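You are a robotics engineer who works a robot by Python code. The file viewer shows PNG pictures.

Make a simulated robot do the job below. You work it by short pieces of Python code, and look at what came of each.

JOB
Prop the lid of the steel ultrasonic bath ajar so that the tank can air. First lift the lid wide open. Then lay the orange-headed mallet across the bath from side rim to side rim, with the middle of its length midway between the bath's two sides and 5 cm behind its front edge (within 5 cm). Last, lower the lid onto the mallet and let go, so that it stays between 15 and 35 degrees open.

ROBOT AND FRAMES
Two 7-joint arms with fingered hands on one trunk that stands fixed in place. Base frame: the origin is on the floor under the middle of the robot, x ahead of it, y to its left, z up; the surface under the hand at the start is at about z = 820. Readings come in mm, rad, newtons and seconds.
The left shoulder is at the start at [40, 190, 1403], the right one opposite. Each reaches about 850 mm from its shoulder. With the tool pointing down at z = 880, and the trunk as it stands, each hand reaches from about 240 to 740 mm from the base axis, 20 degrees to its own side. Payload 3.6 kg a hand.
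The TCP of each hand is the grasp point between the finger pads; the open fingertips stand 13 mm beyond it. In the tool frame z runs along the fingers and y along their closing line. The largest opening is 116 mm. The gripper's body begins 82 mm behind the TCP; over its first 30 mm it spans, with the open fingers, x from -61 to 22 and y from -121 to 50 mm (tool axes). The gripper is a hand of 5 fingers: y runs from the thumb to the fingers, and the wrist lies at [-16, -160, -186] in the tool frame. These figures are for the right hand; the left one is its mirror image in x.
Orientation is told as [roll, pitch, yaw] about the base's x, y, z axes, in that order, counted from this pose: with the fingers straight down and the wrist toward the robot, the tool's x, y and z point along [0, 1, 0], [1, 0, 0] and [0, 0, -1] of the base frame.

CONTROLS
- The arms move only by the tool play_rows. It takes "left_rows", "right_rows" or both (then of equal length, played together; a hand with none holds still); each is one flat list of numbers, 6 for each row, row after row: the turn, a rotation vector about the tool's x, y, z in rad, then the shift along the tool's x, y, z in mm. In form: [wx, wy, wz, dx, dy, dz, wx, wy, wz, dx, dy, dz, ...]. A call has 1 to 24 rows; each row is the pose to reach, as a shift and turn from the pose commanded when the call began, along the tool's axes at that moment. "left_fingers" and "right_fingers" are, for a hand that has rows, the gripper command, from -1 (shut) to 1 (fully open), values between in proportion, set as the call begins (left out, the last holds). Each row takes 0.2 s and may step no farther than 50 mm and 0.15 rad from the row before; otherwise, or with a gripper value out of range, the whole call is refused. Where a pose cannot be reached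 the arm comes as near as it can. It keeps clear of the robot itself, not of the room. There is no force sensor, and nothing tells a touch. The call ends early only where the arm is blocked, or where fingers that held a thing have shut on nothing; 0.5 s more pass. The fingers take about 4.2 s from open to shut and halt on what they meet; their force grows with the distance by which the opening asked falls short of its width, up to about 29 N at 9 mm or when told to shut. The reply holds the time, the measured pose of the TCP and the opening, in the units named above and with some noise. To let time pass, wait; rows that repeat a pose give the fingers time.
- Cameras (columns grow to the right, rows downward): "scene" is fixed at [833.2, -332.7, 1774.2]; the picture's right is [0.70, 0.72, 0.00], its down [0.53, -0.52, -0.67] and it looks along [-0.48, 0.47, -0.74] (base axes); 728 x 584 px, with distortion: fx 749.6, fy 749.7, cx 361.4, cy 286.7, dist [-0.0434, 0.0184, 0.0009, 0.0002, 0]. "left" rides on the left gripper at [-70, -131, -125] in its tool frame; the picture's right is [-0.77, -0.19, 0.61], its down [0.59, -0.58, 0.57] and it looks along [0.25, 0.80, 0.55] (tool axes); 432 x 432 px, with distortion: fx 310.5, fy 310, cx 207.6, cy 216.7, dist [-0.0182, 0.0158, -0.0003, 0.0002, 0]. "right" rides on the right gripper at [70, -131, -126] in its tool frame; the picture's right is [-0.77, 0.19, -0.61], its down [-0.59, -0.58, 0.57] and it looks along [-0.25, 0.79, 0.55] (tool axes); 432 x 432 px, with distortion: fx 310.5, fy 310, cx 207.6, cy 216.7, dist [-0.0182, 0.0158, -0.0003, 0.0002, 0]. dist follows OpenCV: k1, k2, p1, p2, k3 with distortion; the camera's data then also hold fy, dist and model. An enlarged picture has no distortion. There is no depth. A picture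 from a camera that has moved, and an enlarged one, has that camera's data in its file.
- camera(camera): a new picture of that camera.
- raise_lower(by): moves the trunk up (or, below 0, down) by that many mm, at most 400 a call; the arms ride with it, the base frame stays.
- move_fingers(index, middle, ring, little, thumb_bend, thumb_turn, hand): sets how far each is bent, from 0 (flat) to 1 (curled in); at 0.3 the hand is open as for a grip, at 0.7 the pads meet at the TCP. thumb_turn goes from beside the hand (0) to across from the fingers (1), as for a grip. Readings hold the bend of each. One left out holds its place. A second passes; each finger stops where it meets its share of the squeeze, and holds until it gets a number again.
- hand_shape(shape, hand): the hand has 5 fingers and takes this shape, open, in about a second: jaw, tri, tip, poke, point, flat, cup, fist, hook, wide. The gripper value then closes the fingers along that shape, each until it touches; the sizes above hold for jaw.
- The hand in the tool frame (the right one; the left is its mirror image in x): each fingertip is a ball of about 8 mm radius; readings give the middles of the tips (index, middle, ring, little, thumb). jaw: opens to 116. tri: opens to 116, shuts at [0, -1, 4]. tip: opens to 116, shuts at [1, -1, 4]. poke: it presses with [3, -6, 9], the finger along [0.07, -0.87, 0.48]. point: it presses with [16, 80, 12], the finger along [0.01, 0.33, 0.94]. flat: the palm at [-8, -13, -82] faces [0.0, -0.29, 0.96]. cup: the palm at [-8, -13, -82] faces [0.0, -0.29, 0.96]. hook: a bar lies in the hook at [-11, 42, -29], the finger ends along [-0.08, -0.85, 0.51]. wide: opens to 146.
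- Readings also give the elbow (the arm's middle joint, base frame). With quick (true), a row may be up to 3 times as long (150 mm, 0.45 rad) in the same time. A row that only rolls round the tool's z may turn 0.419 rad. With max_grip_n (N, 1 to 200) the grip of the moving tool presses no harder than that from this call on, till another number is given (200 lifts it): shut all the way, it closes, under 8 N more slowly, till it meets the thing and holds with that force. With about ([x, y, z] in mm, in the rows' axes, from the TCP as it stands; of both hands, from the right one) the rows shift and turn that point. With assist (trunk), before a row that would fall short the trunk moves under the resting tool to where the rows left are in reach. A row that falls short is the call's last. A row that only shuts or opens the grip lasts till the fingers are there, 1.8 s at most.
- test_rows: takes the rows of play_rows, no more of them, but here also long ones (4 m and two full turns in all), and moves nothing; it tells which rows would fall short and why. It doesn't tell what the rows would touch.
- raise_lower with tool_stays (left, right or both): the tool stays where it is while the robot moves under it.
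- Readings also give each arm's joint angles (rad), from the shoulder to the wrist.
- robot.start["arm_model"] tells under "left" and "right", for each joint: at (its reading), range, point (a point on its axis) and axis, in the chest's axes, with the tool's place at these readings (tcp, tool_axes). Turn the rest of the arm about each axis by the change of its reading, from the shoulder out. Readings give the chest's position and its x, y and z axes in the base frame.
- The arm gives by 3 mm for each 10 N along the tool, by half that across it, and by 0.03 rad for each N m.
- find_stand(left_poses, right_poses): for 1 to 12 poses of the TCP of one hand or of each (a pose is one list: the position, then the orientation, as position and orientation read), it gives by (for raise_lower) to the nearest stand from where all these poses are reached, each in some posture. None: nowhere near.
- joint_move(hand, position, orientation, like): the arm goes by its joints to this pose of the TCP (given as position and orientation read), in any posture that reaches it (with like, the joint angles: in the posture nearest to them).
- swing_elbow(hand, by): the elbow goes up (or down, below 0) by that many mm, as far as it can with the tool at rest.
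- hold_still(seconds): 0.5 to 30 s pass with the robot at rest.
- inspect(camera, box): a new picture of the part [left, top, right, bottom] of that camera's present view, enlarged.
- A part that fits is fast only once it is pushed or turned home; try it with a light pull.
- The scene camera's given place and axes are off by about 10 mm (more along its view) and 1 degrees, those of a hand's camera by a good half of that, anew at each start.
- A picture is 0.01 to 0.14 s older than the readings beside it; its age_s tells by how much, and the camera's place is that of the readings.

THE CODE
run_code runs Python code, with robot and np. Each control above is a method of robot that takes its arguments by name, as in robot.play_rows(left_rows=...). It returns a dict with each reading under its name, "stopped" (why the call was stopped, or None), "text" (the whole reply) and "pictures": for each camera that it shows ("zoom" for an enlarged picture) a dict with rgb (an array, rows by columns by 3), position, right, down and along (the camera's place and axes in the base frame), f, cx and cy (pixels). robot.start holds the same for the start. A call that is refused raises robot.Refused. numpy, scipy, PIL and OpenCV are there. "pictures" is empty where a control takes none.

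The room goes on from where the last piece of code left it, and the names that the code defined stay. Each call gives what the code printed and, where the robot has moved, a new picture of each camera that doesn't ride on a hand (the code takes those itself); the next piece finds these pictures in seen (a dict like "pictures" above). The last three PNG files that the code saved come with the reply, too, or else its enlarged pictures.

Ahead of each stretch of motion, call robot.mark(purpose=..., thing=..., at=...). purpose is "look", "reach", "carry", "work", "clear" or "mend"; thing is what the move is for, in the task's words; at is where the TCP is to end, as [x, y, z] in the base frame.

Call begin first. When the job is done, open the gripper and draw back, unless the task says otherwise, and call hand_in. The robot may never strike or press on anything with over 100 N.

Request:
begin()

```text
The code runs in /workdir/runs/start0.
time: 0.0
left_position: [547.4, 241.1, 1370.5]
left_orientation: [0.002, 0.001, 0.0]
left_width: 116.0
left_shape: jaw
left_bend: [0.3, 0.3, 0.3, 0.3, 0.3, 0.98]
left_fingertips: [[-8.2, 66.2, 4.6], [10.4, 66.2, 5.4], [27.6, 66.1, -0.4], [44.5, 66.2, -19.8], [0.1, -67.1, 4.3]]
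left_joint angles: [0.99, 1.073, -0.237, 1.946, 0.984, -1.703, 0.696]
left_elbow: [248.0, 424.2, 1364.6]
right_position: [559.5, -214.4, 1381.3]
right_orientation: [0.0, 0.0, -0.001]
right_width: 115.9
right_shape: jaw
right_bend: [0.3, 0.3, 0.3, 0.3, 0.3, 0.98]
right_fingertips: [[9.3, 65.4, 5.2], [-9.9, 65.7, 4.9], [-27.9, 65.9, 0.3], [-43.8, 66.2, -19.9], [-0.3, -66.6, 3.9]]
right_joint angles: [1.204, 1.201, -0.562, 1.915, 1.094, -1.545, 0.85]
right_elbow: [244.6, -427.7, 1427.6]
trunk travel left (down, up): [-587.0, 175.0]
chest position: [3.5, 0.8, 1395.3]
chest axes: [[1.0, -0.0004, -0.0096], [0.0004, 1.0, 0.0], [0.0096, 0.0, 1.0]]
at 0 s; pictures: scene
```

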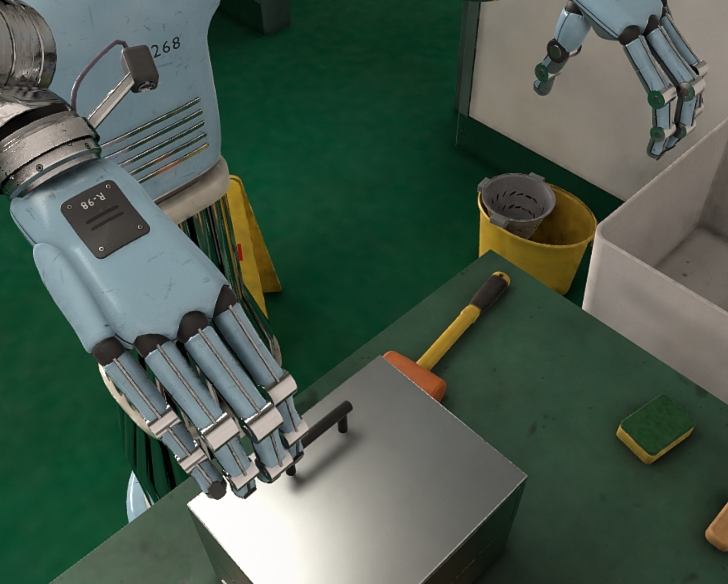

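```python
from PIL import Image
import json
print(robot.start.keys())
print(robot.start['arm_model'])
P={}
for c in ['left','right','scene']:
    r=robot.camera(camera=c)
    p=r['pictures'][c]; P[c]=p
    print({k:v for k,v in p.items() if k!='rgb'})
    im=Image.fromarray(p['rgb']); im=im.resize((im.width*2,im.height*2),Image.LANCZOS); im.save(c+'0.png')
```

```text
dict_keys(['stopped', 'text', 'time', 'left_position', 'left_orientation', 'left_width', 'left_shape', 'left_bend', 'left_fingertips', 'left_joint angles', 'left_elbow', 'right_position', 'right_orientation', 'right_width', 'right_shape', 'right_bend', 'right_fingertips', 'right_joint angles', 'right_elbow', 'trunk travel left (down, up)', 'chest position', 'chest axes', 'pictures', 'arm_model'])
{'left': {'at': [0.9889, 1.0739, -0.23736, 1.94604, 0.98349, -1.70292, 0.69639], 'range': [[-1.15192, 2.96706], [-0.40143, 2.56563], [-2.56563, 2.56563], [0.03491, 2.51327], [-2.86234, 2.86234], [-2.00713, 2.00713], [-3.00197, 3.00197]], 'point': [[19.6, 124.6, 0.1], [36.4, 189.9, 8.8], [92.3, 263.3, -7.0], [242.4, 423.6, -25.2], [303.1, 382.3, 37.6], [382.6, 257.9, 166.4], [423.8, 257.9, 129.9]], 'axis': [[0.0001, -0.9553, -0.2955], [0.5493, -0.2469, 0.7983], [-0.5976, -0.7839, 0.1687], [0.4386, -0.4957, -0.7496], [-0.4055, 0.6352, -0.6573], [-0.4246, -0.7677, -0.4799], [-0.7489, 0.0, 0.6626]], 'slides': [False, False, False, False, False, False, False], 'tcp': [544.3, 241.7, -18.6], 'tool_axes': [[-0.0006, 1.0, -0.0007], [1.0, 0.0006, 0.0087], [0.0087, -0.0007, -1.0]]}, 'right': {'at': [1.2034, 1.19991, -0.56147, 1.91498, 1.09519, -1.54479, 0.8491], 'range': [[-1.15192, 2.96706], [-0.40143, 2.56563], [-2.56563, 2.56563], [0.03491, 2.51327], [-2.86234, 2.86234], [-2.00713, 2.00713], [-3.00197, 3.00197]], 'point':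 [[19.6, -124.6, 0.1], [38.3, -188.8, 12.4], [92.6, -265.0, 14.2], [239.6, -428.1, 33.1], [304.4, -376.3, 82.7], [393.8, -229.4, 176.3], [435.0, -229.3, 139.9]], 'axis': [[-0.0001, -0.9553, 0.2955], [-0.3589, -0.2758, -0.8917], [0.5802, -0.8143, 0.0183], [-0.4279, -0.2856, 0.8575], [0.4566, 0.7505, 0.4778], [0.4975, -0.6606, 0.5622], [0.7492, 0.0005, -0.6624]], 'slides': [False, False, False, False, False, False, False], 'tcp': [555.6, -213.0, -8.6], 'tool_axes': [[-0.0004, 1.0, 0.0003], [1.0, 0.0004, 0.0091], [0.0091, 0.0003, -1.0]]}}
{'position': array([ 417.7,  171.2, 1495.2]), 'right': array([-0.187 , -0.7698, -0.6102]), 'down': array([-0.5781,  0.5885, -0.5652]), 'along': array([ 0.7943,  0.247 , -0.5551]), 'f': 310.5, 'cx': 207.6, 'cy': 216.7, 'fy': 310.0, 'dist': array([-0.0182,  0.0158, -0.0003,  0.0002,  0.    ]), 'model': 'radial', 'age_s': 0.041}
{'position': array([ 428. , -143.5, 1505.3]), 'right': array([ 0.1882, -0.7693,  0.6106]), 'down': array([-0.5775, -0.5894, -0.5648]), 'along': array([ 0.7944, -0.2463, -0.5552]), 'f': 310.5, 'cx': 207.6, 'cy': 216.7, 'fy': 310.0, 'dist': array([-0.0182,  0.0158, -0.0003,  0.0002,  0.    ]), 'model': 'radial', 'age_s': 0.039}
{'position': array([ 833.2, -332.7, 1774.2]), 'right': array([0.698 , 0.7161, 0.    ]), 'down': array([ 0.5301, -0.5167, -0.6723]), 'along': array([-0.4814,  0.4693, -0.7403]), 'f': 749.6, 'cx': 361.4, 'cy': 286.7, 'fy': 749.7, 'dist': array([-0.0434,  0.0184,  0.0009,  0.0002,  0.    ]), 'model': 'radial', 'age_s': 0.047}
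at 0 s; pictures: left0.png, right0.png, scene0.png
```

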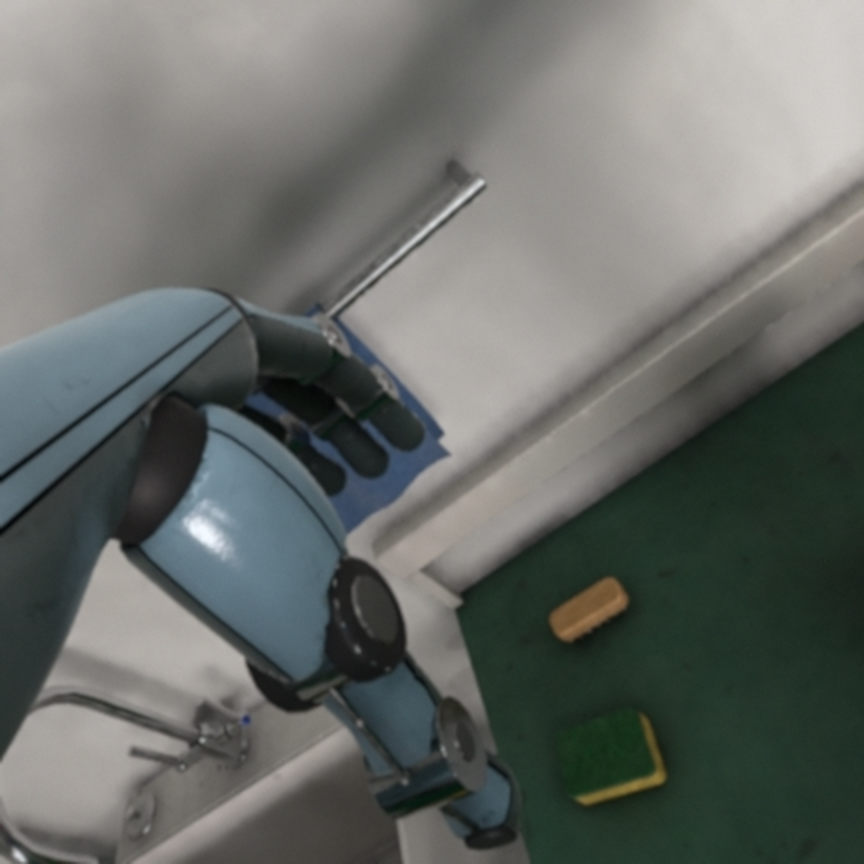

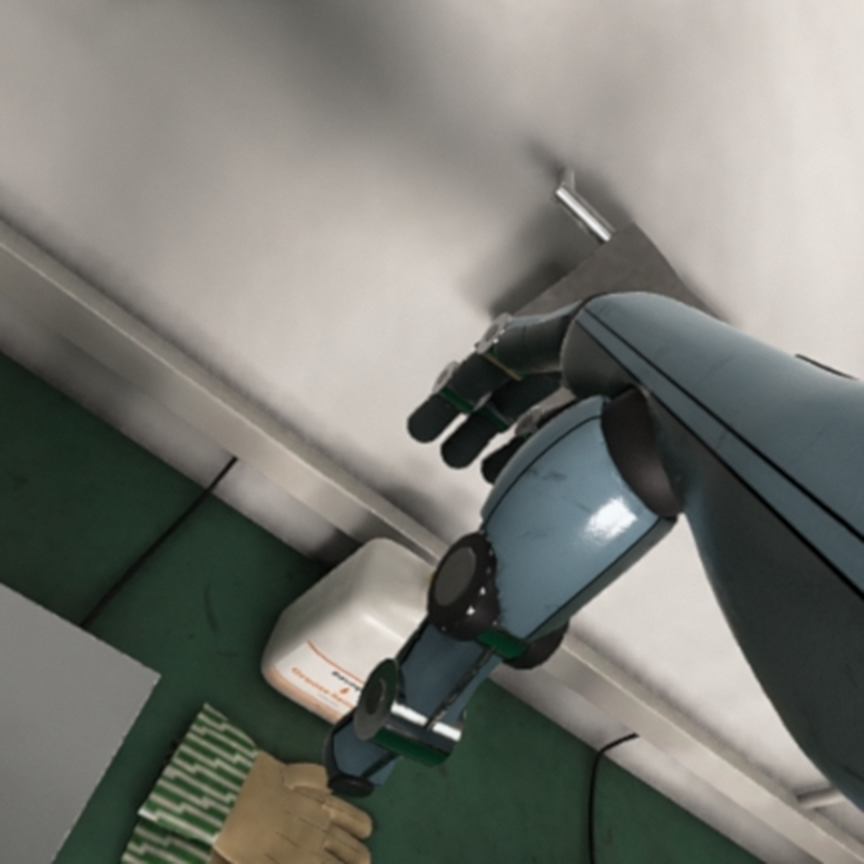

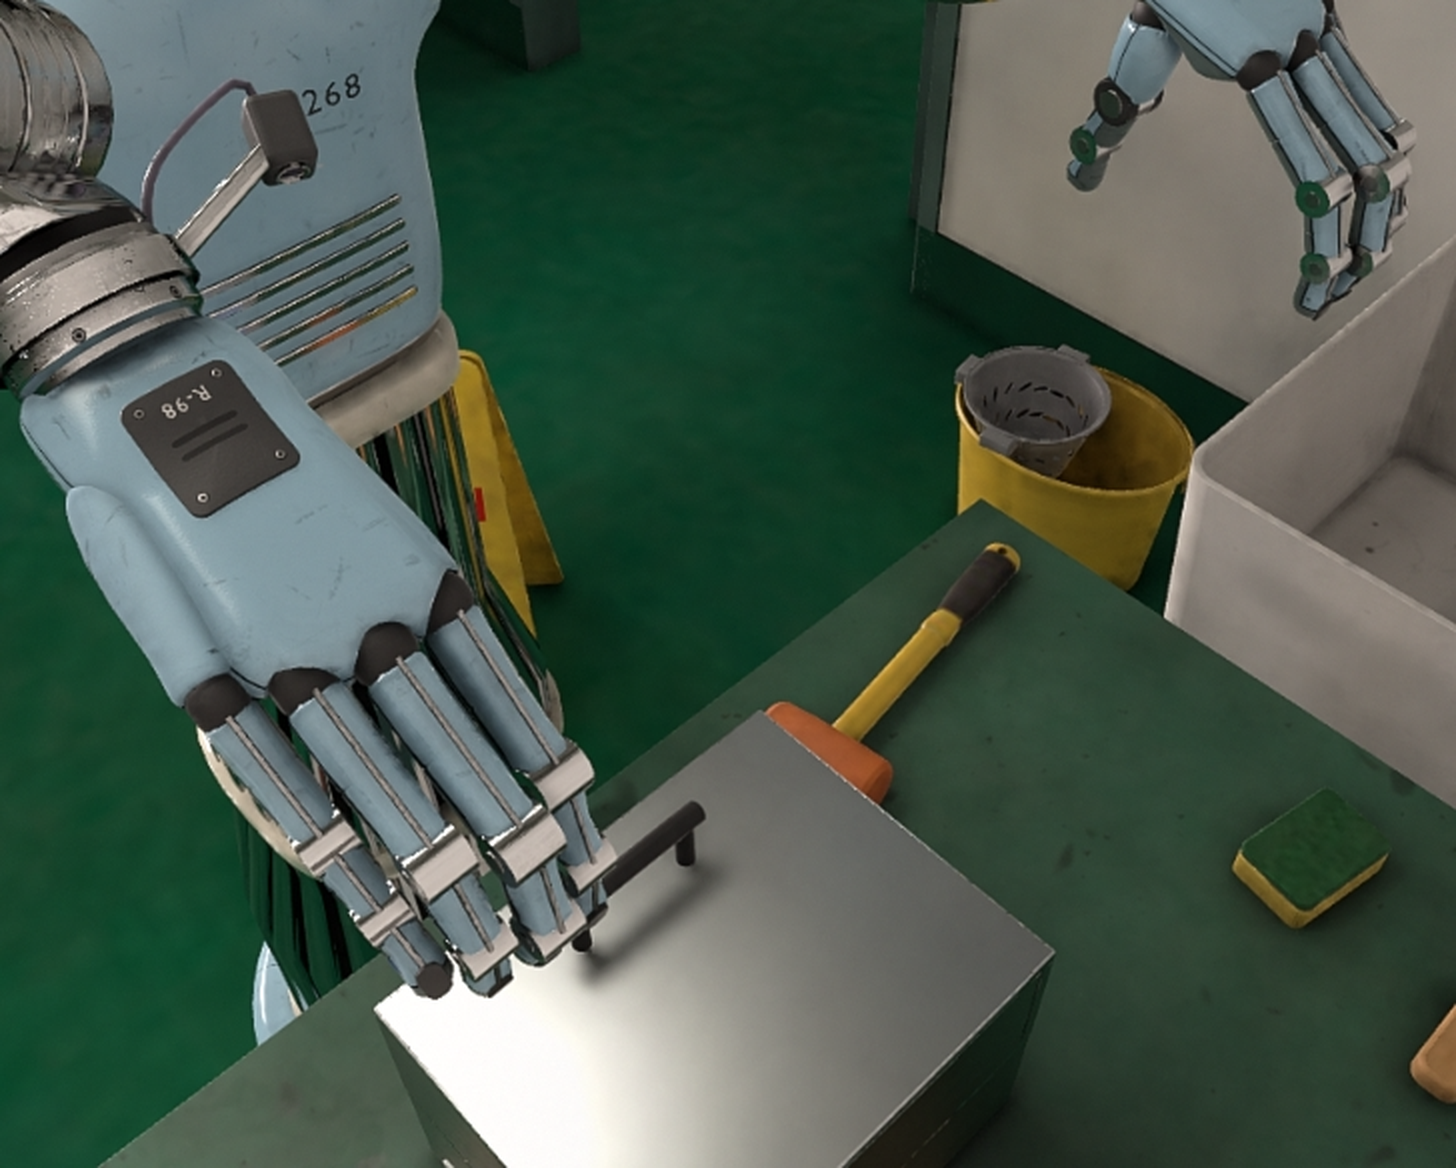

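```python
import cv2
from scipy.spatial.transform import Rotation as Rot
def ray(p,u,v):
    K=np.array([[p['f'],0,p['cx']],[0,p.get('fy',p['f']),p['cy']],[0,0,1.]])
    d=np.array(p.get('dist',np.zeros(5)),float) if p.get('dist',None) is not None else np.zeros(5)
    x,y=cv2.undistortPoints(np.array([[[u,v]]],float),K,d)[0,0]
    r=np.array(p['right'])*x+np.array(p['down'])*y+np.array(p['along'])
    return np.array(p['position'],float),r/np.linalg.norm(r)
def onz(p,u,v,z):
    o,r=ray(p,u,v); return o+r*(z-o[2])/r[2]
def proj(p,X):
    X=np.atleast_2d(np.array(X,float))-np.array(p['position'])
    C=np.stack([X@np.array(p['right']),X@np.array(p['down']),X@np.array(p['along'])],1)
    K=np.array([[p['f'],0,p['cx']],[0,p.get('fy',p['f']),p['cy']],[0,0,1.]])
    d=np.array(p.get('dist',np.zeros(5)),float) if p.get('dist',None) is not None else np.zeros(5)
    return cv2.projectPoints(C,np.zeros(3),np.zeros(3),K,d)[0][:,0]
def tri(obs):
    A=np.zeros((3,3));b=np.zeros(3)
    for p,u,v in obs:
        o,r=ray(p,u,v);M=np.eye(3)-np.outer(r,r);A+=M;b+=M@o
    X=np.linalg.solve(A,b)
    return X,[np.linalg.norm(np.cross(X-ray(p,u,v)[0],ray(p,u,v)[1])) for p,u,v in obs]
np.set_printoptions(precision=3,suppress=True)
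Z={}
for n,box in dict(a=[170,330,370,584],b=[360,380,560,584],c=[360,240,540,420]).items():
    r=robot.inspect(camera='scene',box=box); p=r['pictures']['zoom']; Z[n]=p
    print(p['rgb'].shape,{k:v for k,v in p.items() if k!='rgb'})
    Image.fromarray(p['rgb']).save('z'+n+'.png')
```

```text
(581, 728, 3) {'position': array([ 833.2, -332.7, 1774.2]), 'right': array([0.698, 0.716, 0.   ]), 'down': array([ 0.53 , -0.517, -0.672]), 'along': array([-0.481,  0.469, -0.74 ]), 'f': 1699.4, 'cx': 572.9, 'cy': -98.2, 'age_s': 0.047}
(581, 728, 3) {'position': array([ 833.2, -332.7, 1774.2]), 'right': array([0.698, 0.716, 0.   ]), 'down': array([ 0.53 , -0.517, -0.672]), 'along': array([-0.481,  0.469, -0.74 ]), 'f': 2112.1, 'cx': 83.9, 'cy': -263.1, 'age_s': 0.047}
(581, 728, 3) {'position': array([ 833.2, -332.7, 1774.2]), 'right': array([0.698, 0.716, 0.   ]), 'down': array([ 0.53 , -0.517, -0.672]), 'along': array([-0.481,  0.469, -0.74 ]), 'f': 2412.8, 'cx': 77.7, 'cy': 150.7, 'age_s': 0.047}
at 0 s; pictures: za.png, zb.png, zc.png
```

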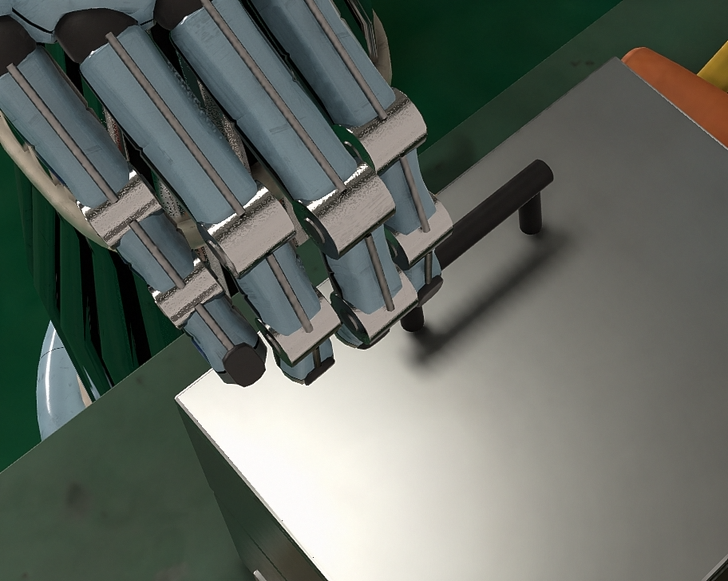

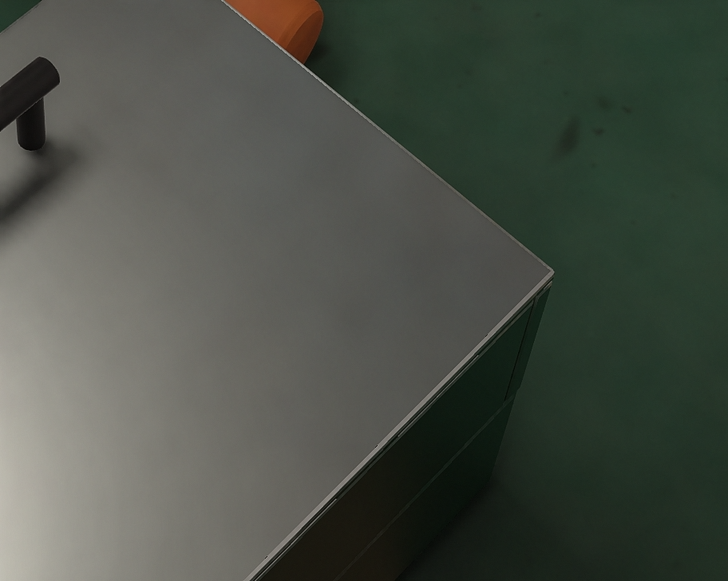

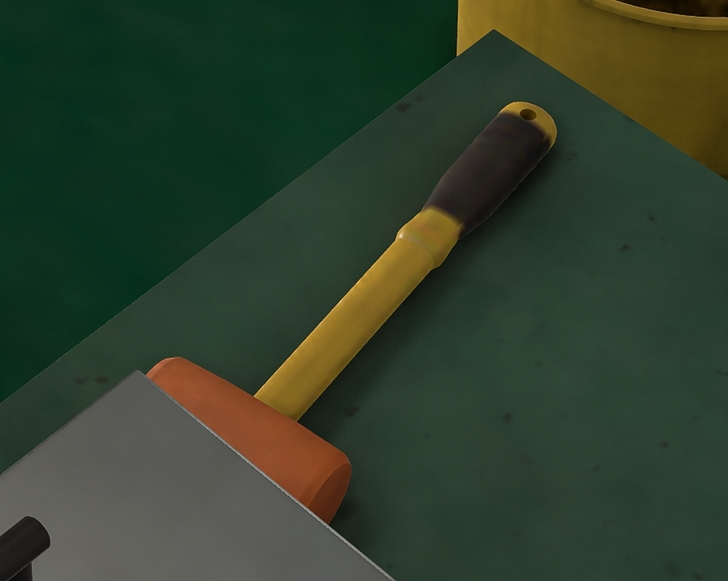

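```python
S=P['scene'];R=P['right'];L=P['left']
for z in [960,980,1000,1020,1040]:
    FL=onz(Z['a'],617,57,z);FR=onz(Z['a'],175,398,z);BL=onz(Z['b'],553,270,z);Bm=onz(Z['b'],246,580,z);Rm=onz(Z['a'],329,580,z)
    print(z,'FL',FL,'FR',FR,'BL',BL,'Bm',Bm,'Rm',Rm)
    print('   right cam BR',onz(R,80,338.3,z),onz(R,0,292,z),onz(R,26,431,z))
print('BL bottom',onz(Z['b'],490,485,820))
print('sponge',tri([(S,1326/2,789/2),(L,575/2,798/2)]),tri([(S,1303/2,912/2),(L,640/2,712/2)]),tri([(S,1303/2,912/2),(L,657/2,772/2)]),tri([(S,1240/2,851/2),(L,657/2,772/2)]))
print('table corner',onz(Z['c'],493,30,820),onz(Z['c'],0,403,820),onz(Z['c'],727,179,820),onz(S,50,583,820))
for z in [835,850]:
    print('mallet',z,onz(Z['c'],535,108,z),onz(Z['c'],425,243,z),onz(Z['c'],275,410,z),onz(Z['c'],160,372,z),onz(Z['c'],332,492,z))
for n,(c,box) in dict(d=('right',[0,260,172,432]),e=('left',[240,260,412,432])).items():
    r=robot.inspect(camera=c,box=box); p=r['pictures']['zoom']; Z[n]=p
    print(p['rgb'].shape)
    Image.fromarray(p['rgb']).save('z'+n+'.png')
r=robot.inspect(camera='scene',box=[580,380,728,560]); p=r['pictures']['zoom']; Z['f']=p;Image.fromarray(p['rgb']).save('zf.png')
```

```text
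960 FL [411.856 114.867 960.   ] FR [ 407.194 -201.64   960.   ] BL [660.897 112.815 960.   ] Bm [658.661 -76.005 960.   ] Rm [ 534.496 -203.282  960.   ]
   right cam BR [ 686.912 -228.719  960.   ] [688.182 -80.782 960.   ] [ 545.865 -228.475  960.   ]
980 FL [422.206 103.873 980.   ] FR [ 417.658 -204.86   980.   ] BL [665.129 101.872 980.   ] Bm [662.948 -82.31  980.   ] Rm [ 541.833 -206.461  980.   ]
   right cam BR [ 677.416 -225.593  980.   ] [678.639 -83.082 980.   ] [ 541.542 -225.359  980.   ]
1000 FL [ 432.556   92.879 1000.   ] FR [ 428.123 -208.079 1000.   ] BL [ 669.362   90.928 1000.   ] Bm [ 667.236  -88.616 1000.   ] Rm [ 549.171 -209.64  1000.   ]
   right cam BR [ 667.919 -222.467 1000.   ] [ 669.096  -85.382 1000.   ] [ 537.219 -222.242 1000.   ]
1020 FL [ 442.906   81.885 1020.   ] FR [ 438.587 -211.298 1020.   ] BL [ 673.594   79.984 1020.   ] Bm [ 671.523  -94.921 1020.   ] Rm [ 556.508 -212.819 1020.   ]
   right cam BR [ 658.423 -219.342 1020.   ] [ 659.554  -87.682 1020.   ] [ 532.896 -219.126 1020.   ]
1040 FL [ 453.256   70.891 1040.   ] FR [ 449.051 -214.518 1040.   ] BL [ 677.827   69.041 1040.   ] Bm [ 675.811 -101.227 1040.   ] Rm [ 563.845 -215.998 1040.   ]
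   right cam BR [ 648.927 -216.216 1040.   ] [ 650.011  -89.983 1040.   ] [ 528.573 -216.009 1040.   ]
BL bottom [677.714  80.775 820.   ]
sponge (array([688.134, 437.577, 816.904]), [np.float64(11.551669905048797), np.float64(11.5516699050486)]) (array([732.029, 332.693, 817.174]), [np.float64(10.981499123249964), np.float64(10.9814991232499)]) (array([714.624, 374.661, 739.01 ]), [np.float64(25.832492746599947), np.float64(25.832492746600074)]) (array([672.507, 343.7  , 819.031]), [np.float64(10.040578019682341), np.float64(10.040578019682515)])
table corner [309.594 502.321 820.   ] [305.31 128.99 820.  ] [466.733 503.863 820.   ] [ 300.751 -368.981  820.   ]
mallet 835 [370.965 459.206 835.   ] [391.013 344.844 835.   ] [408.588 213.248 835.   ] [354.243 190.014 835.   ] [458.994 197.593 835.   ]
mallet 850 [378.348 446.558 850.   ] [398.075 334.023 850.   ] [415.37  204.529 850.   ] [361.893 181.666 850.   ] [464.97  189.124 850.   ]
(432, 432, 3)
(432, 432, 3)
at 0 s; pictures: zd.png, ze.png, zf.png
```

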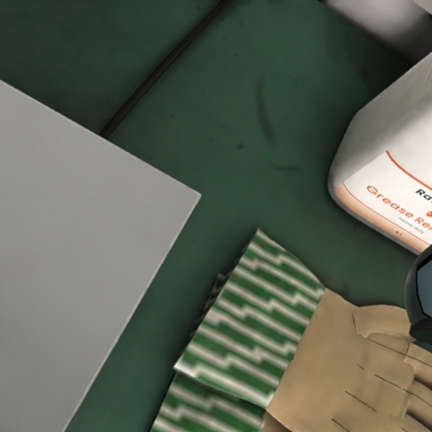

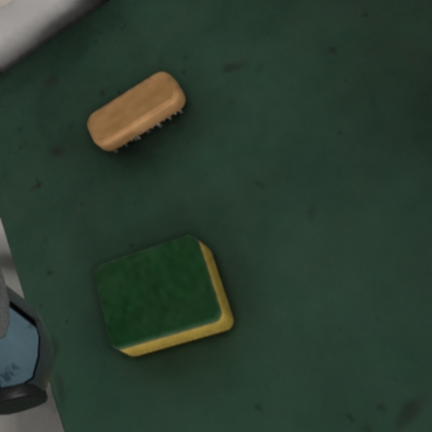

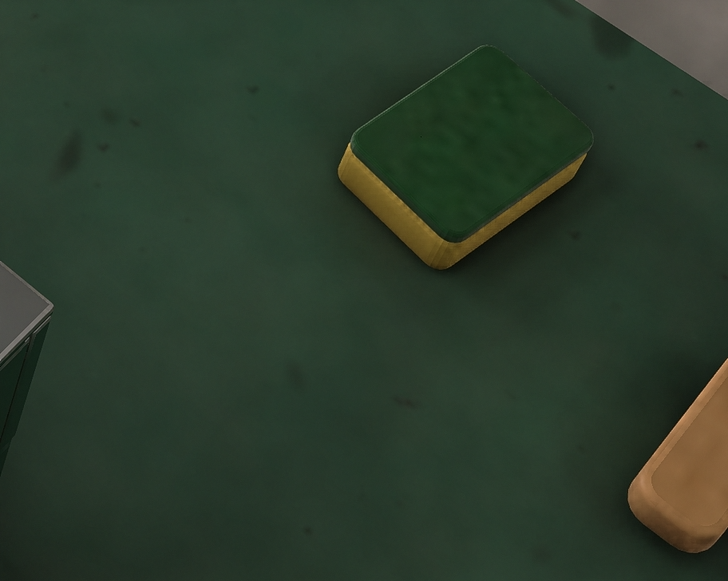

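```python
R0=np.array([[0,1,0],[1,0,0],[0,0,-1.]]).T
def Rof(o): return Rot.from_euler('xyz',o).as_matrix()@R0
def oof(Rm): return Rot.from_matrix(Rm@R0.T).as_euler('xyz')
def tips(r,h):
    return np.array(r[h+'_position'])+np.array(r[h+'_fingertips'])@Rof(r[h+'_orientation']).T
def draw(p,pts,name,rad=8,lines=None,scale=1):
    im=np.ascontiguousarray(p['rgb']).copy()
    if scale!=1: im=cv2.resize(im,None,fx=scale,fy=scale,interpolation=cv2.INTER_CUBIC)
    f=lambda q:tuple(int(round(((a+.5)*scale-.5)*16)) for a in q)
    for X in pts:
        q=proj(p,X)[0]; d=(np.array(X)-p['position'])@p['along']
        cv2.circle(im,f(q),int(16*scale*rad*p['f']/d),(255,0,0),1,cv2.LINE_AA,4); cv2.circle(im,f(q),16,(255,0,0),-1,cv2.LINE_AA,4)
    for a,b in (lines or []):
        pp=np.linspace(a,b,20); pp=pp[(pp-p['position'])@p['along']>30]
        if len(pp)<2: continue
        qs=proj(p,pp)
        for q1,q2 in zip(qs[:-1],qs[1:]):
            if max(abs(q1).max(),abs(q2).max())<3000: cv2.line(im,f(q1),f(q2),(0,255,255),1,cv2.LINE_AA,4)
    Image.fromarray(im).save(name)
st=robot.start
for n,box,h in [('g',[520,40,710,170],'left'),('h',[180,410,320,520],'right')]:
    r=robot.inspect(camera='scene',box=box); p=r['pictures']['zoom']; Z[n]=p
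    print(r.keys())
    print(tips(st,h),proj(p,tips(st,h)))
    draw(p,tips(st,h),'z'+n+'.png')
r=robot.inspect(camera='scene',box=[90,20,210,120]); p=r['pictures']['zoom']; Z['i']=p
draw(p,[R['position']],'zi.png');print(proj(p,R['position']))
```

```text
dict_keys(['stopped', 'text', '3.75 times; it has an f, cx and cy of its own', 'pictures'])
[[ 613.595  232.909 1365.817]
 [ 613.595  251.511 1365.055]
 [ 613.5    268.699 1370.889]
 [ 613.62   285.56  1390.323]
 [ 480.296  241.209 1366.267]] [[454.452 419.242]
 [495.01  389.385]
 [539.132 339.987]
 [600.326 244.039]
 [ 27.872 184.868]]
dict_keys(['stopped', 'text', '5.16 times; it has an f, cx and cy of its own', 'pictures'])
[[ 624.909 -205.165 1376.1  ]
 [ 625.19  -224.366 1376.4  ]
 [ 625.372 -242.366 1381.   ]
 [ 625.656 -258.266 1401.2  ]
 [ 492.9   -214.633 1377.4  ]] [[ 482.042  143.669]
 [ 354.71   245.67 ]
 [ 224.688  326.11 ]
 [  80.06   329.67 ]
 [-211.645 -441.63 ]]
[[276.344 370.575]]
at 0 s; pictures: zg.png, zh.png, zi.png
```

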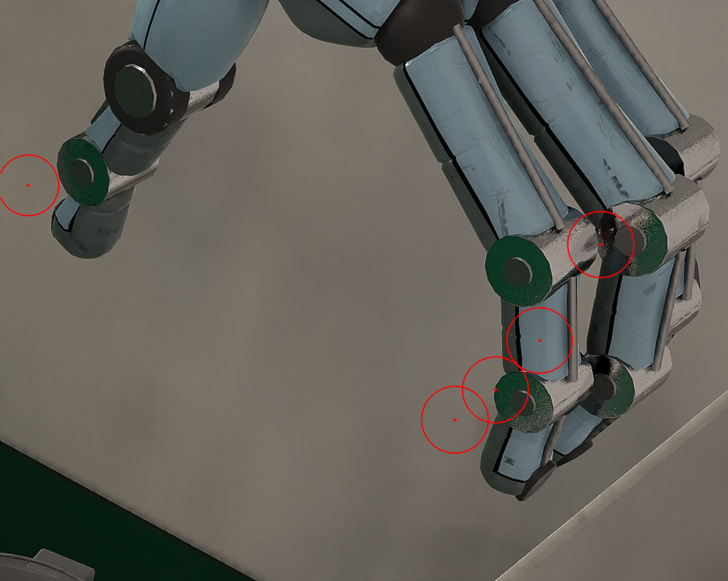

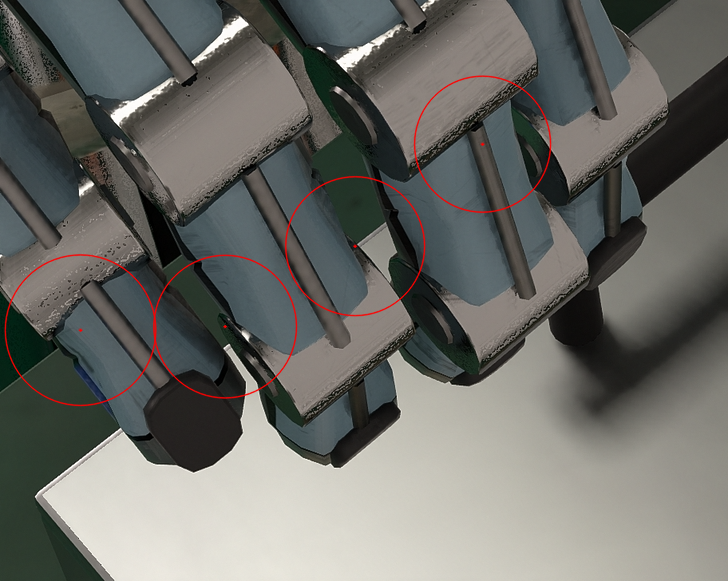

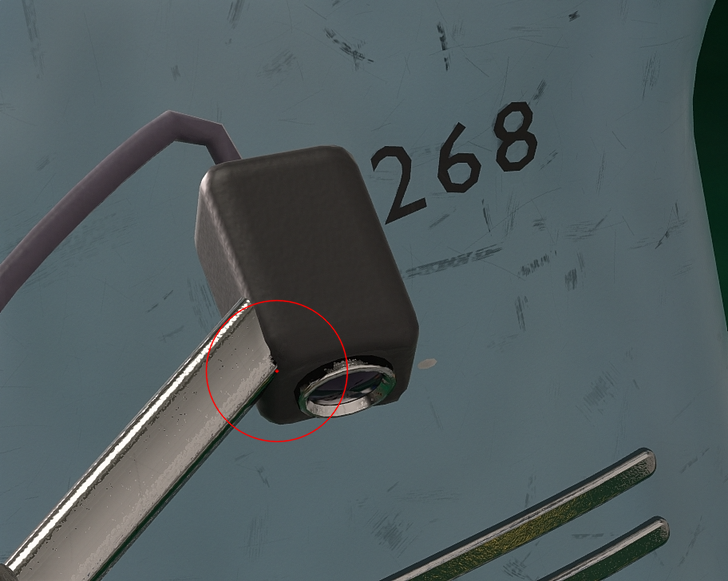

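```python
ims=[]
for n,c,box in [('j','left',[140,170,240,270]),('k','left',[190,342,280,432]),('l','right',[185,170,285,270]),('m','right',[135,330,225,420])]:
    r=robot.inspect(camera=c,box=box); p=r['pictures']['zoom']; Z[n]=p
    print(proj(p,tips(st,c)))
    draw(p,tips(st,c),'t.jpg'); ims.append(np.array(Image.open('t.jpg')))
Image.fromarray(np.vstack([np.hstack(ims[:2]),np.hstack(ims[2:])])).save('tips.png')
r=robot.inspect(camera='left',box=[265,340,345,420]); p=r['pictures']['zoom']; Z['n']=p;draw(p,[],'zn.png',scale=2)
```

```text
[[263.315 180.535]
 [189.093 242.397]
 [ 99.248 279.209]
 [-43.279 275.061]
 [418.088 953.09 ]]
[[  53.702 -620.601]
 [ -28.086 -552.435]
 [-127.087 -511.871]
 [-284.141 -516.441]
 [ 224.25   230.694]]
[[128.619 177.334]
 [208.904 237.004]
 [297.231 278.983]
 [438.478 269.126]
 [ -8.723 933.547]]
[[ 381.53  -566.105]
 [ 469.92  -500.411]
 [ 567.163 -454.196]
 [ 722.669 -465.047]
 [ 230.323  266.447]]
at 0 s; pictures: tips.png, zn.png
```

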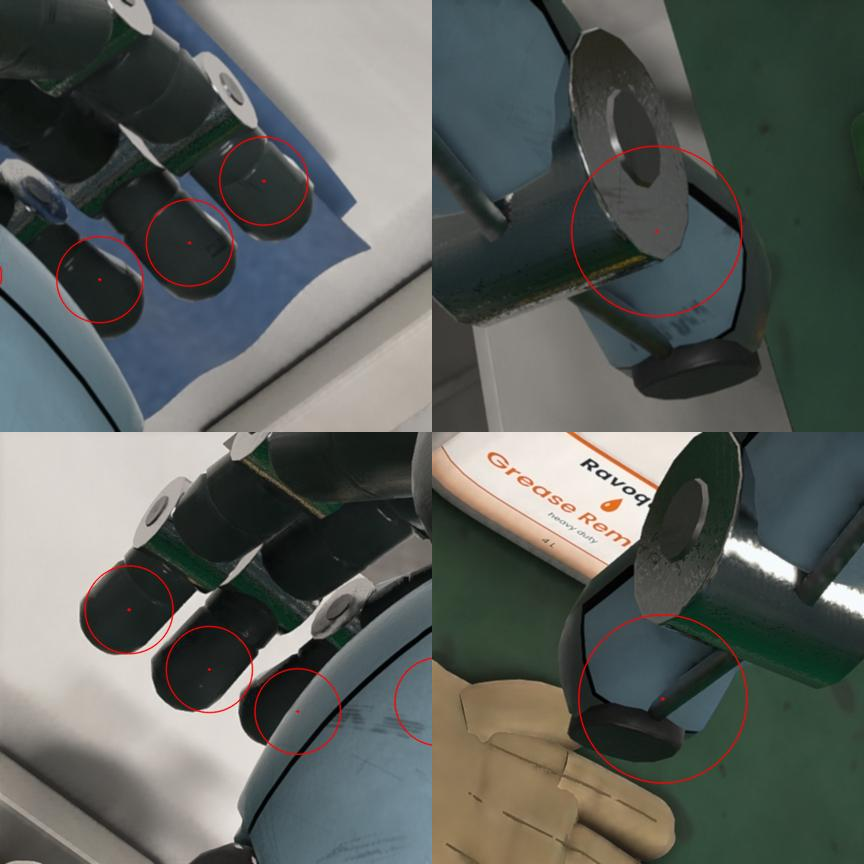

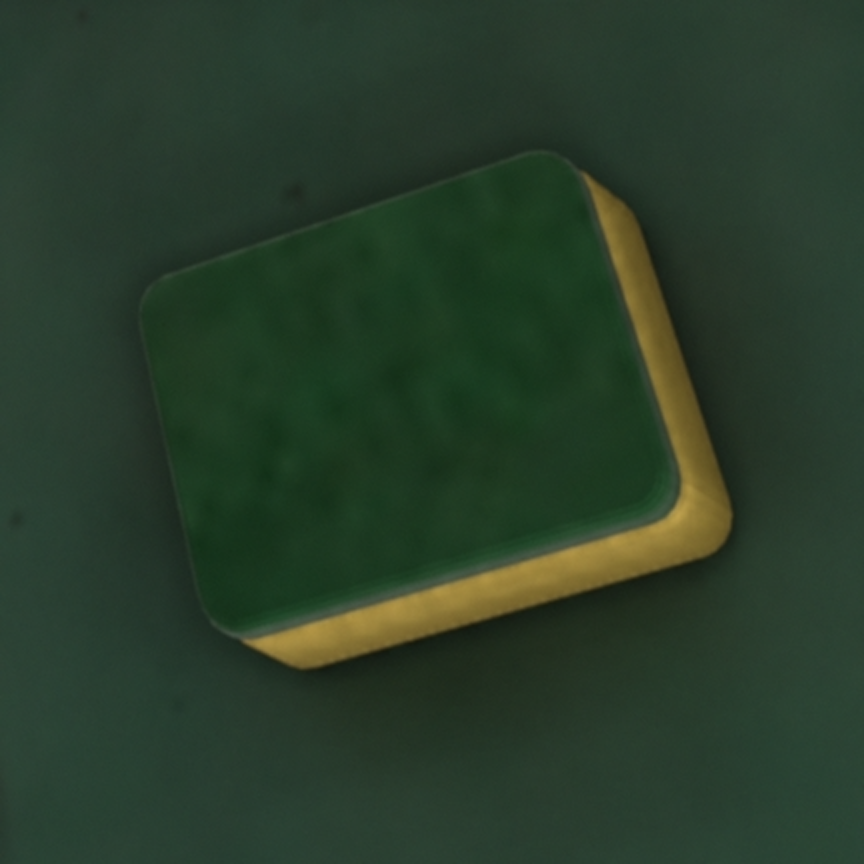

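```python
from scipy.optimize import least_squares
def corr(p,c):
    q=dict(p); M=np.stack([p['right'],p['down'],p['along']],1)
    U,_,Vt=np.linalg.svd(M); M=U@Vt
    q['position']=np.array(p['position'])+M@c[3:]
    M2=M@Rot.from_rotvec(c[:3]).as_matrix()
    q['right'],q['down'],q['along']=M2.T
    return q
par=dict(scene=np.zeros(6),left=np.zeros(6),right=np.zeros(6),lid=np.array([550,-60,1010,0,232,295.]),zt=np.array([820.]),zs=np.array([850.]),
   hd=np.array([-65,0,35,42,52.]))
def lidpt(v,a,b,h=0):
    l=v['lid'];c,s=np.cos(l[3]),np.sin(l[3]);return np.array([l[0]+c*a-s*b,l[1]+s*a+c*b,l[2]+h])
def cor(v,i,j): return lidpt(v,i*v['lid'][4]/2,j*v['lid'][5]/2)
OB=[];LN=[]
def addp(cam,p,uv,fn,sig): OB.append((cam,p,np.array(uv,float),fn,sig))
def addl(cam,p,uv,fn,sig): LN.append((cam,p,np.array(uv,float),fn,sig))
K=lambda X:(lambda v:X)
tl=tips(st,'left');tr=tips(st,'right')
# sig in mm
addp('scene',Z['g'],(90,224),K(tl[4]),1.5);addp('scene',Z['g'],(514,463),K(tl[0]),1.2)
for i,uv in enumerate([(580,222),(462,320),(330,396),(175,400)]): addp('scene',Z['h'],uv,K(tr[i]),1.5)
for i,uv in enumerate([(269,196),(194,256),(102,294)]): addp('left',Z['j'],uv,K(tl[i]),1.2)
addp('left',Z['k'],(245,287),K(tl[4]),1.5)
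for i,uv in enumerate([(123,180),(195,236),(283,273)]): addp('right',Z['l'],uv,K(tr[i]),1.2)
addp('right',Z['m'],(215,232),K(tr[4]),1.5)
h2=lambda u,v:((u+.5)/2-.5,(v+.5)/2-.5)
for i,(a,b,zz) in enumerate([((487,46),(217,627),'zs'),((593,141),(148,288),'zs'),((452,240),(562,158),'zs'),((351,142),(668,510),'zs'),((576,235),(295,192),'zt'),((678,92),(15,518),'zt'),((611,87),(178,705),'zt')]):
    k='s%d'%i; par[k]=onz(Z['f'],*a,830)[:2]
    fn=(lambda k,zz:lambda v:np.r_[v[k],v[zz]])(k,zz)
    addp('scene',Z['f'],a,fn,1);addp('left',Z['n'],h2(*b),fn,1)
addp('scene',Z['a'],(617,57),lambda v:cor(v,-1,1),.7);addp('scene',Z['a'],(175,398),lambda v:cor(v,-1,-1),.7);addp('scene',Z['b'],(553,270),lambda v:cor(v,1,1),.7)
addl('scene',Z['b'],(244,580),lambda v:(cor(v,1,1),cor(v,1,-1)),.7);addl('scene',Z['a'],(329,580),lambda v:(cor(v,-1,-1),cor(v,1,-1)),.7)
addp('right',Z['d'],(201,194),lambda v:cor(v,1,-1),.7)
addl('right',Z['d'],(0,80),lambda v:(cor(v,1,1),cor(v,1,-1)),.7);addl('right',Z['d'],(65,431),lambda v:(cor(v,-1,-1),cor(v,1,-1)),.7)
par['tc']=np.array([305,500.,0])
tdir=lambda v,a:np.array([np.cos(v['tc'][2]+a),np.sin(v['tc'][2]+a),0])
tcp_=lambda v:np.r_[v['tc'][:2],v['zt']]
addp('scene',Z['c'],(493,30),tcp_,1)
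addl('scene',Z['c'],(727,179),lambda v:(tcp_(v),tcp_(v)+100*tdir(v,0)),1)
addl('scene',Z['f'],(727,98),lambda v:(tcp_(v),tcp_(v)+100*tdir(v,0)),1)
addl('left',Z['e'],(64,431),lambda v:(tcp_(v),tcp_(v)+100*tdir(v,0)),1)
addl('left',Z['e'],(0,218),lambda v:(tcp_(v),tcp_(v)+100*tdir(v,0)),1.5)
for p_,uv in [(Z['c'],(0,403)),(Z['a'],(0,472)),(S,(49,583))]:
    addl('scene',p_,uv,lambda v:(tcp_(v),tcp_(v)+100*tdir(v,np.pi/2)),1)
EX=[lambda v:(v['zt']-820)/5,lambda v:(v['hd']-np.array([-65,0,35,42,52.]))/np.array([50,1,20,30,30])]
def solve(verbose=True):
    keys=list(par);sz=np.cumsum([0]+[len(par[k]) for k in keys])
    un=lambda x:{k:x[sz[i]:sz[i+1]] for i,k in enumerate(keys)}
    def res(x):
        v=un(x);o=[]
        for cam,p,uv,fn,sig in OB:
            q=corr(p,v[cam]);O,r=ray(q,*uv);d=fn(v)-O;e=d-r*(d@r);o+=[e@q['right']/sig,e@q['down']/sig]
        for cam,p,uv,fn,sig in LN:
            q=corr(p,v[cam]);O,r=ray(q,*uv);a,b=fn(v);n=np.cross(r,b-a);o+=[(a-O)@n/np.linalg.norm(n)/sig]
        o+=list(v['scene']/np.array([.012,.012,.012,7,7,12]))
        for c in ['left','right']: o+=list(v[c]/np.array([.007,.007,.007,4,4,6]))
        for f in EX: o+=list(f(v))
        return np.array(o)
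    s=least_squares(res,np.concatenate([par[k] for k in keys]),x_scale='jac',loss='soft_l1',f_scale=2)
    par.update(un(s.x)); sd=un(np.sqrt(np.diag(np.linalg.pinv(s.jac.T@s.jac,rcond=1e-18))))
    if verbose:
        for k in keys:
            if not k.startswith('s') or k=='scene': print(k,par[k],'+-',sd[k])
        print(np.round(s.fun,1))
solve()
C=lambda p,cam:corr(p,par[cam])
zl=par['lid'][2]
print([cor(par,i,j) for i in(-1,1) for j in (-1,1)])
print('posts',onz(C(Z['b'],'scene'),31,139,zl),onz(C(Z['h'],'scene'),577,324,zl))
for h in [30,35,40,45]: print(h,onz(C(Z['b'],'scene'),49,70,zl+h),onz(C(Z['a'],'scene'),446,250,zl+h))
```

```text
scene [ 0.007 -0.016 -0.001 -3.492 -5.701 -1.662] +- [0.003 0.004 0.003 2.666 1.883 2.764]
left [ 0.004  0.     0.006 -0.925 -1.821  1.724] +- [0.005 0.004 0.005 1.233 1.374 2.867]
right [-0.003  0.003  0.     0.97  -0.353 -4.834] +- [0.006 0.006 0.004 1.484 1.604 3.311]
lid [ 538.405  -72.523 1028.462   -0.004  231.724  293.169] +- [1.997 1.932 4.829 0.003 2.043 2.325]
zt [820.296] +- [4.073]
zs [852.203] +- [3.739]
hd [-65.   0.  35.  42.  52.] +- [50.  1. 20. 30. 30.]
tc [277.438 500.791  -0.002] +- [3.478 4.478 0.003]
[ -0.4   0.4   0.8  -0.2  -0.3  -0.5  -0.9  -0.2  -0.6   0.2   0.4   0.3
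  -0.2  -0.1  -0.1   0.3   0.1   0.3  -0.2  -0.9  -0.7  -0.6   0.3  -0.2
   0.1   0.4   0.3   0.3   1.2   0.3   0.9   1.    1.    0.3   0.8   0.9
   1.2  -0.6   1.4   0.1   0.7  -1.6   1.1  -0.7   0.8   1.1   0.4   1.6
 -16.7   0.6  -6.4  -0.9 -29.3  -0.8  -2.3 -11.7  -0.2  -0.2   0.2   0.2
   0.   -0.1   0.5   0.3   0.3  -0.4  -0.   -0.   -0.1  -0.5   0.8   0.1
  -0.3  -0.1   0.   -0.    0.    0.6  -1.4  -0.   -0.5  -0.8  -0.1   0.5
   0.1   0.9  -0.2  -0.5   0.3  -0.4   0.5   0.    0.2  -0.1  -0.8   0.1
   0.    0.    0.    0.    0. ]
[array([ 421.998, -218.675, 1028.462]), array([ 423.091,   74.492, 1028.462]), array([ 653.72 , -219.538, 1028.462]), array([ 654.813,   73.629, 1028.462])]
posts [ 469.296  -33.107 1028.462] [ 469.635 -111.79  1028.462]
30 [ 464.92   -17.93  1058.462] [ 465.371  -83.942 1058.462]
35 [ 467.442  -20.115 1063.462] [ 467.89   -85.67  1063.462]
40 [ 469.964  -22.301 1068.462] [ 470.409  -87.398 1068.462]
45 [ 472.487  -24.487 1073.462] [ 472.929  -89.125 1073.462]
at 0 s; pictures: none, as the robot has not moved
```

```python
del OB[24:28]; par.pop('s5');par.pop('s6')
solve()
zl=par['lid'][2]
print([cor(par,i,j) for i in(-1,1) for j in (-1,1)])
print('posts',onz(C(Z['b'],'scene'),31,139,zl),onz(C(Z['h'],'scene'),577,324,zl))
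for h in [35,40,45]: print(h,onz(C(Z['b'],'scene'),49,70,zl+h),onz(C(Z['a'],'scene'),446,250,zl+h))
print('BL bottom',onz(C(Z['b'],'scene'),490,485,820))
c=C(Z['c'],'scene')
for z in [835,848]:
    print('mallet',z,onz(c,535,108,z),onz(c,425,243,z),onz(c,275,410,z),onz(c,160,372,z),onz(c,332,492,z))
for n,box in dict(o=[270,385,380,485],p=[370,320,480,410],q=[430,260,540,350]).items():
    r=robot.inspect(camera='scene',box=box); p=r['pictures']['zoom']; Z[n]=p
    print(p['f']);Image.fromarray(p['rgb']).save('z'+n+'.png')
```

```text
scene [ 0.006 -0.014 -0.001 -4.957 -5.942 -1.484] +- [0.003 0.004 0.003 2.621 1.887 2.742]
left [-0.002 -0.001  0.003 -0.866 -3.089  2.439] +- [0.005 0.004 0.005 1.232 1.358 2.753]
right [-0.002  0.003  0.001  0.997 -0.329 -4.842] +- [0.006 0.006 0.004 1.483 1.599 3.314]
lid [ 538.956  -72.17  1027.88    -0.004  231.652  293.371] +- [1.986 1.93  4.841 0.003 2.037 2.326]
zt [820.873] +- [4.]
zs [848.532] +- [3.725]
hd [-65.   0.  35.  42.  52.] +- [50.  1. 20. 30. 30.]
tc [279.533 500.979  -0.002] +- [3.429 4.378 0.003]
[-0.5  0.3  0.6 -0.3 -0.1 -0.5 -0.7 -0.2 -0.4  0.1  0.6  0.3 -0.  -0.2
  0.   0.2  0.2  0.1 -0.3 -0.6 -0.7 -0.6  0.3 -0.2  0.1  0.4  0.4  0.4
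  0.1  0.6 -0.   0.5  0.1  0.5 -0.1  0.5  0.5 -0.3  0.6  0.  -0.1 -1.
  0.2 -0.9 -0.3 -0.1 -0.3 -0.2 -0.2 -0.2  0.2  0.2 -0.1 -0.   0.5  0.3
  0.3 -0.6 -0.1 -0.  -0.1 -0.5  0.8  0.3 -0.6  0.3 -0.   0.1  0.1  0.5
 -1.2 -0.1 -0.7 -0.8 -0.1 -0.3 -0.1  0.4 -0.2 -0.8  0.4 -0.4  0.5  0.1
  0.2 -0.1 -0.8  0.2  0.   0.   0.   0.   0. ]
[array([ 422.486, -218.345, 1027.88 ]), array([ 423.776,   75.023, 1027.88 ]), array([ 654.136, -219.363, 1027.88 ]), array([ 655.425,   74.005, 1027.88 ])]
posts [ 469.877  -32.723 1027.88 ] [ 470.151 -111.446 1027.88 ]
35 [ 467.961  -19.752 1062.88 ] [ 468.356  -85.344 1062.88 ]
40 [ 470.469  -21.944 1067.88 ] [ 470.861  -87.078 1067.88 ]
45 [ 472.977  -24.136 1072.88 ] [ 473.366  -88.813 1072.88 ]
BL bottom [655.837  77.882 820.   ]
mallet 835 [342.183 457.674 835.   ] [363.552 342.559 835.   ] [382.573 210.054 835.   ] [327.618 186.425 835.   ] [433.818 194.478 835.   ]
mallet 848 [348.862 446.777 848.   ] [369.937 333.247 848.   ] [388.696 202.566 848.   ] [334.498 179.262 848.   ] [439.235 187.204 848.   ]
4334.2
4830.0
4830.0
at 0 s; pictures: zo.png, zp.png, zq.png
```

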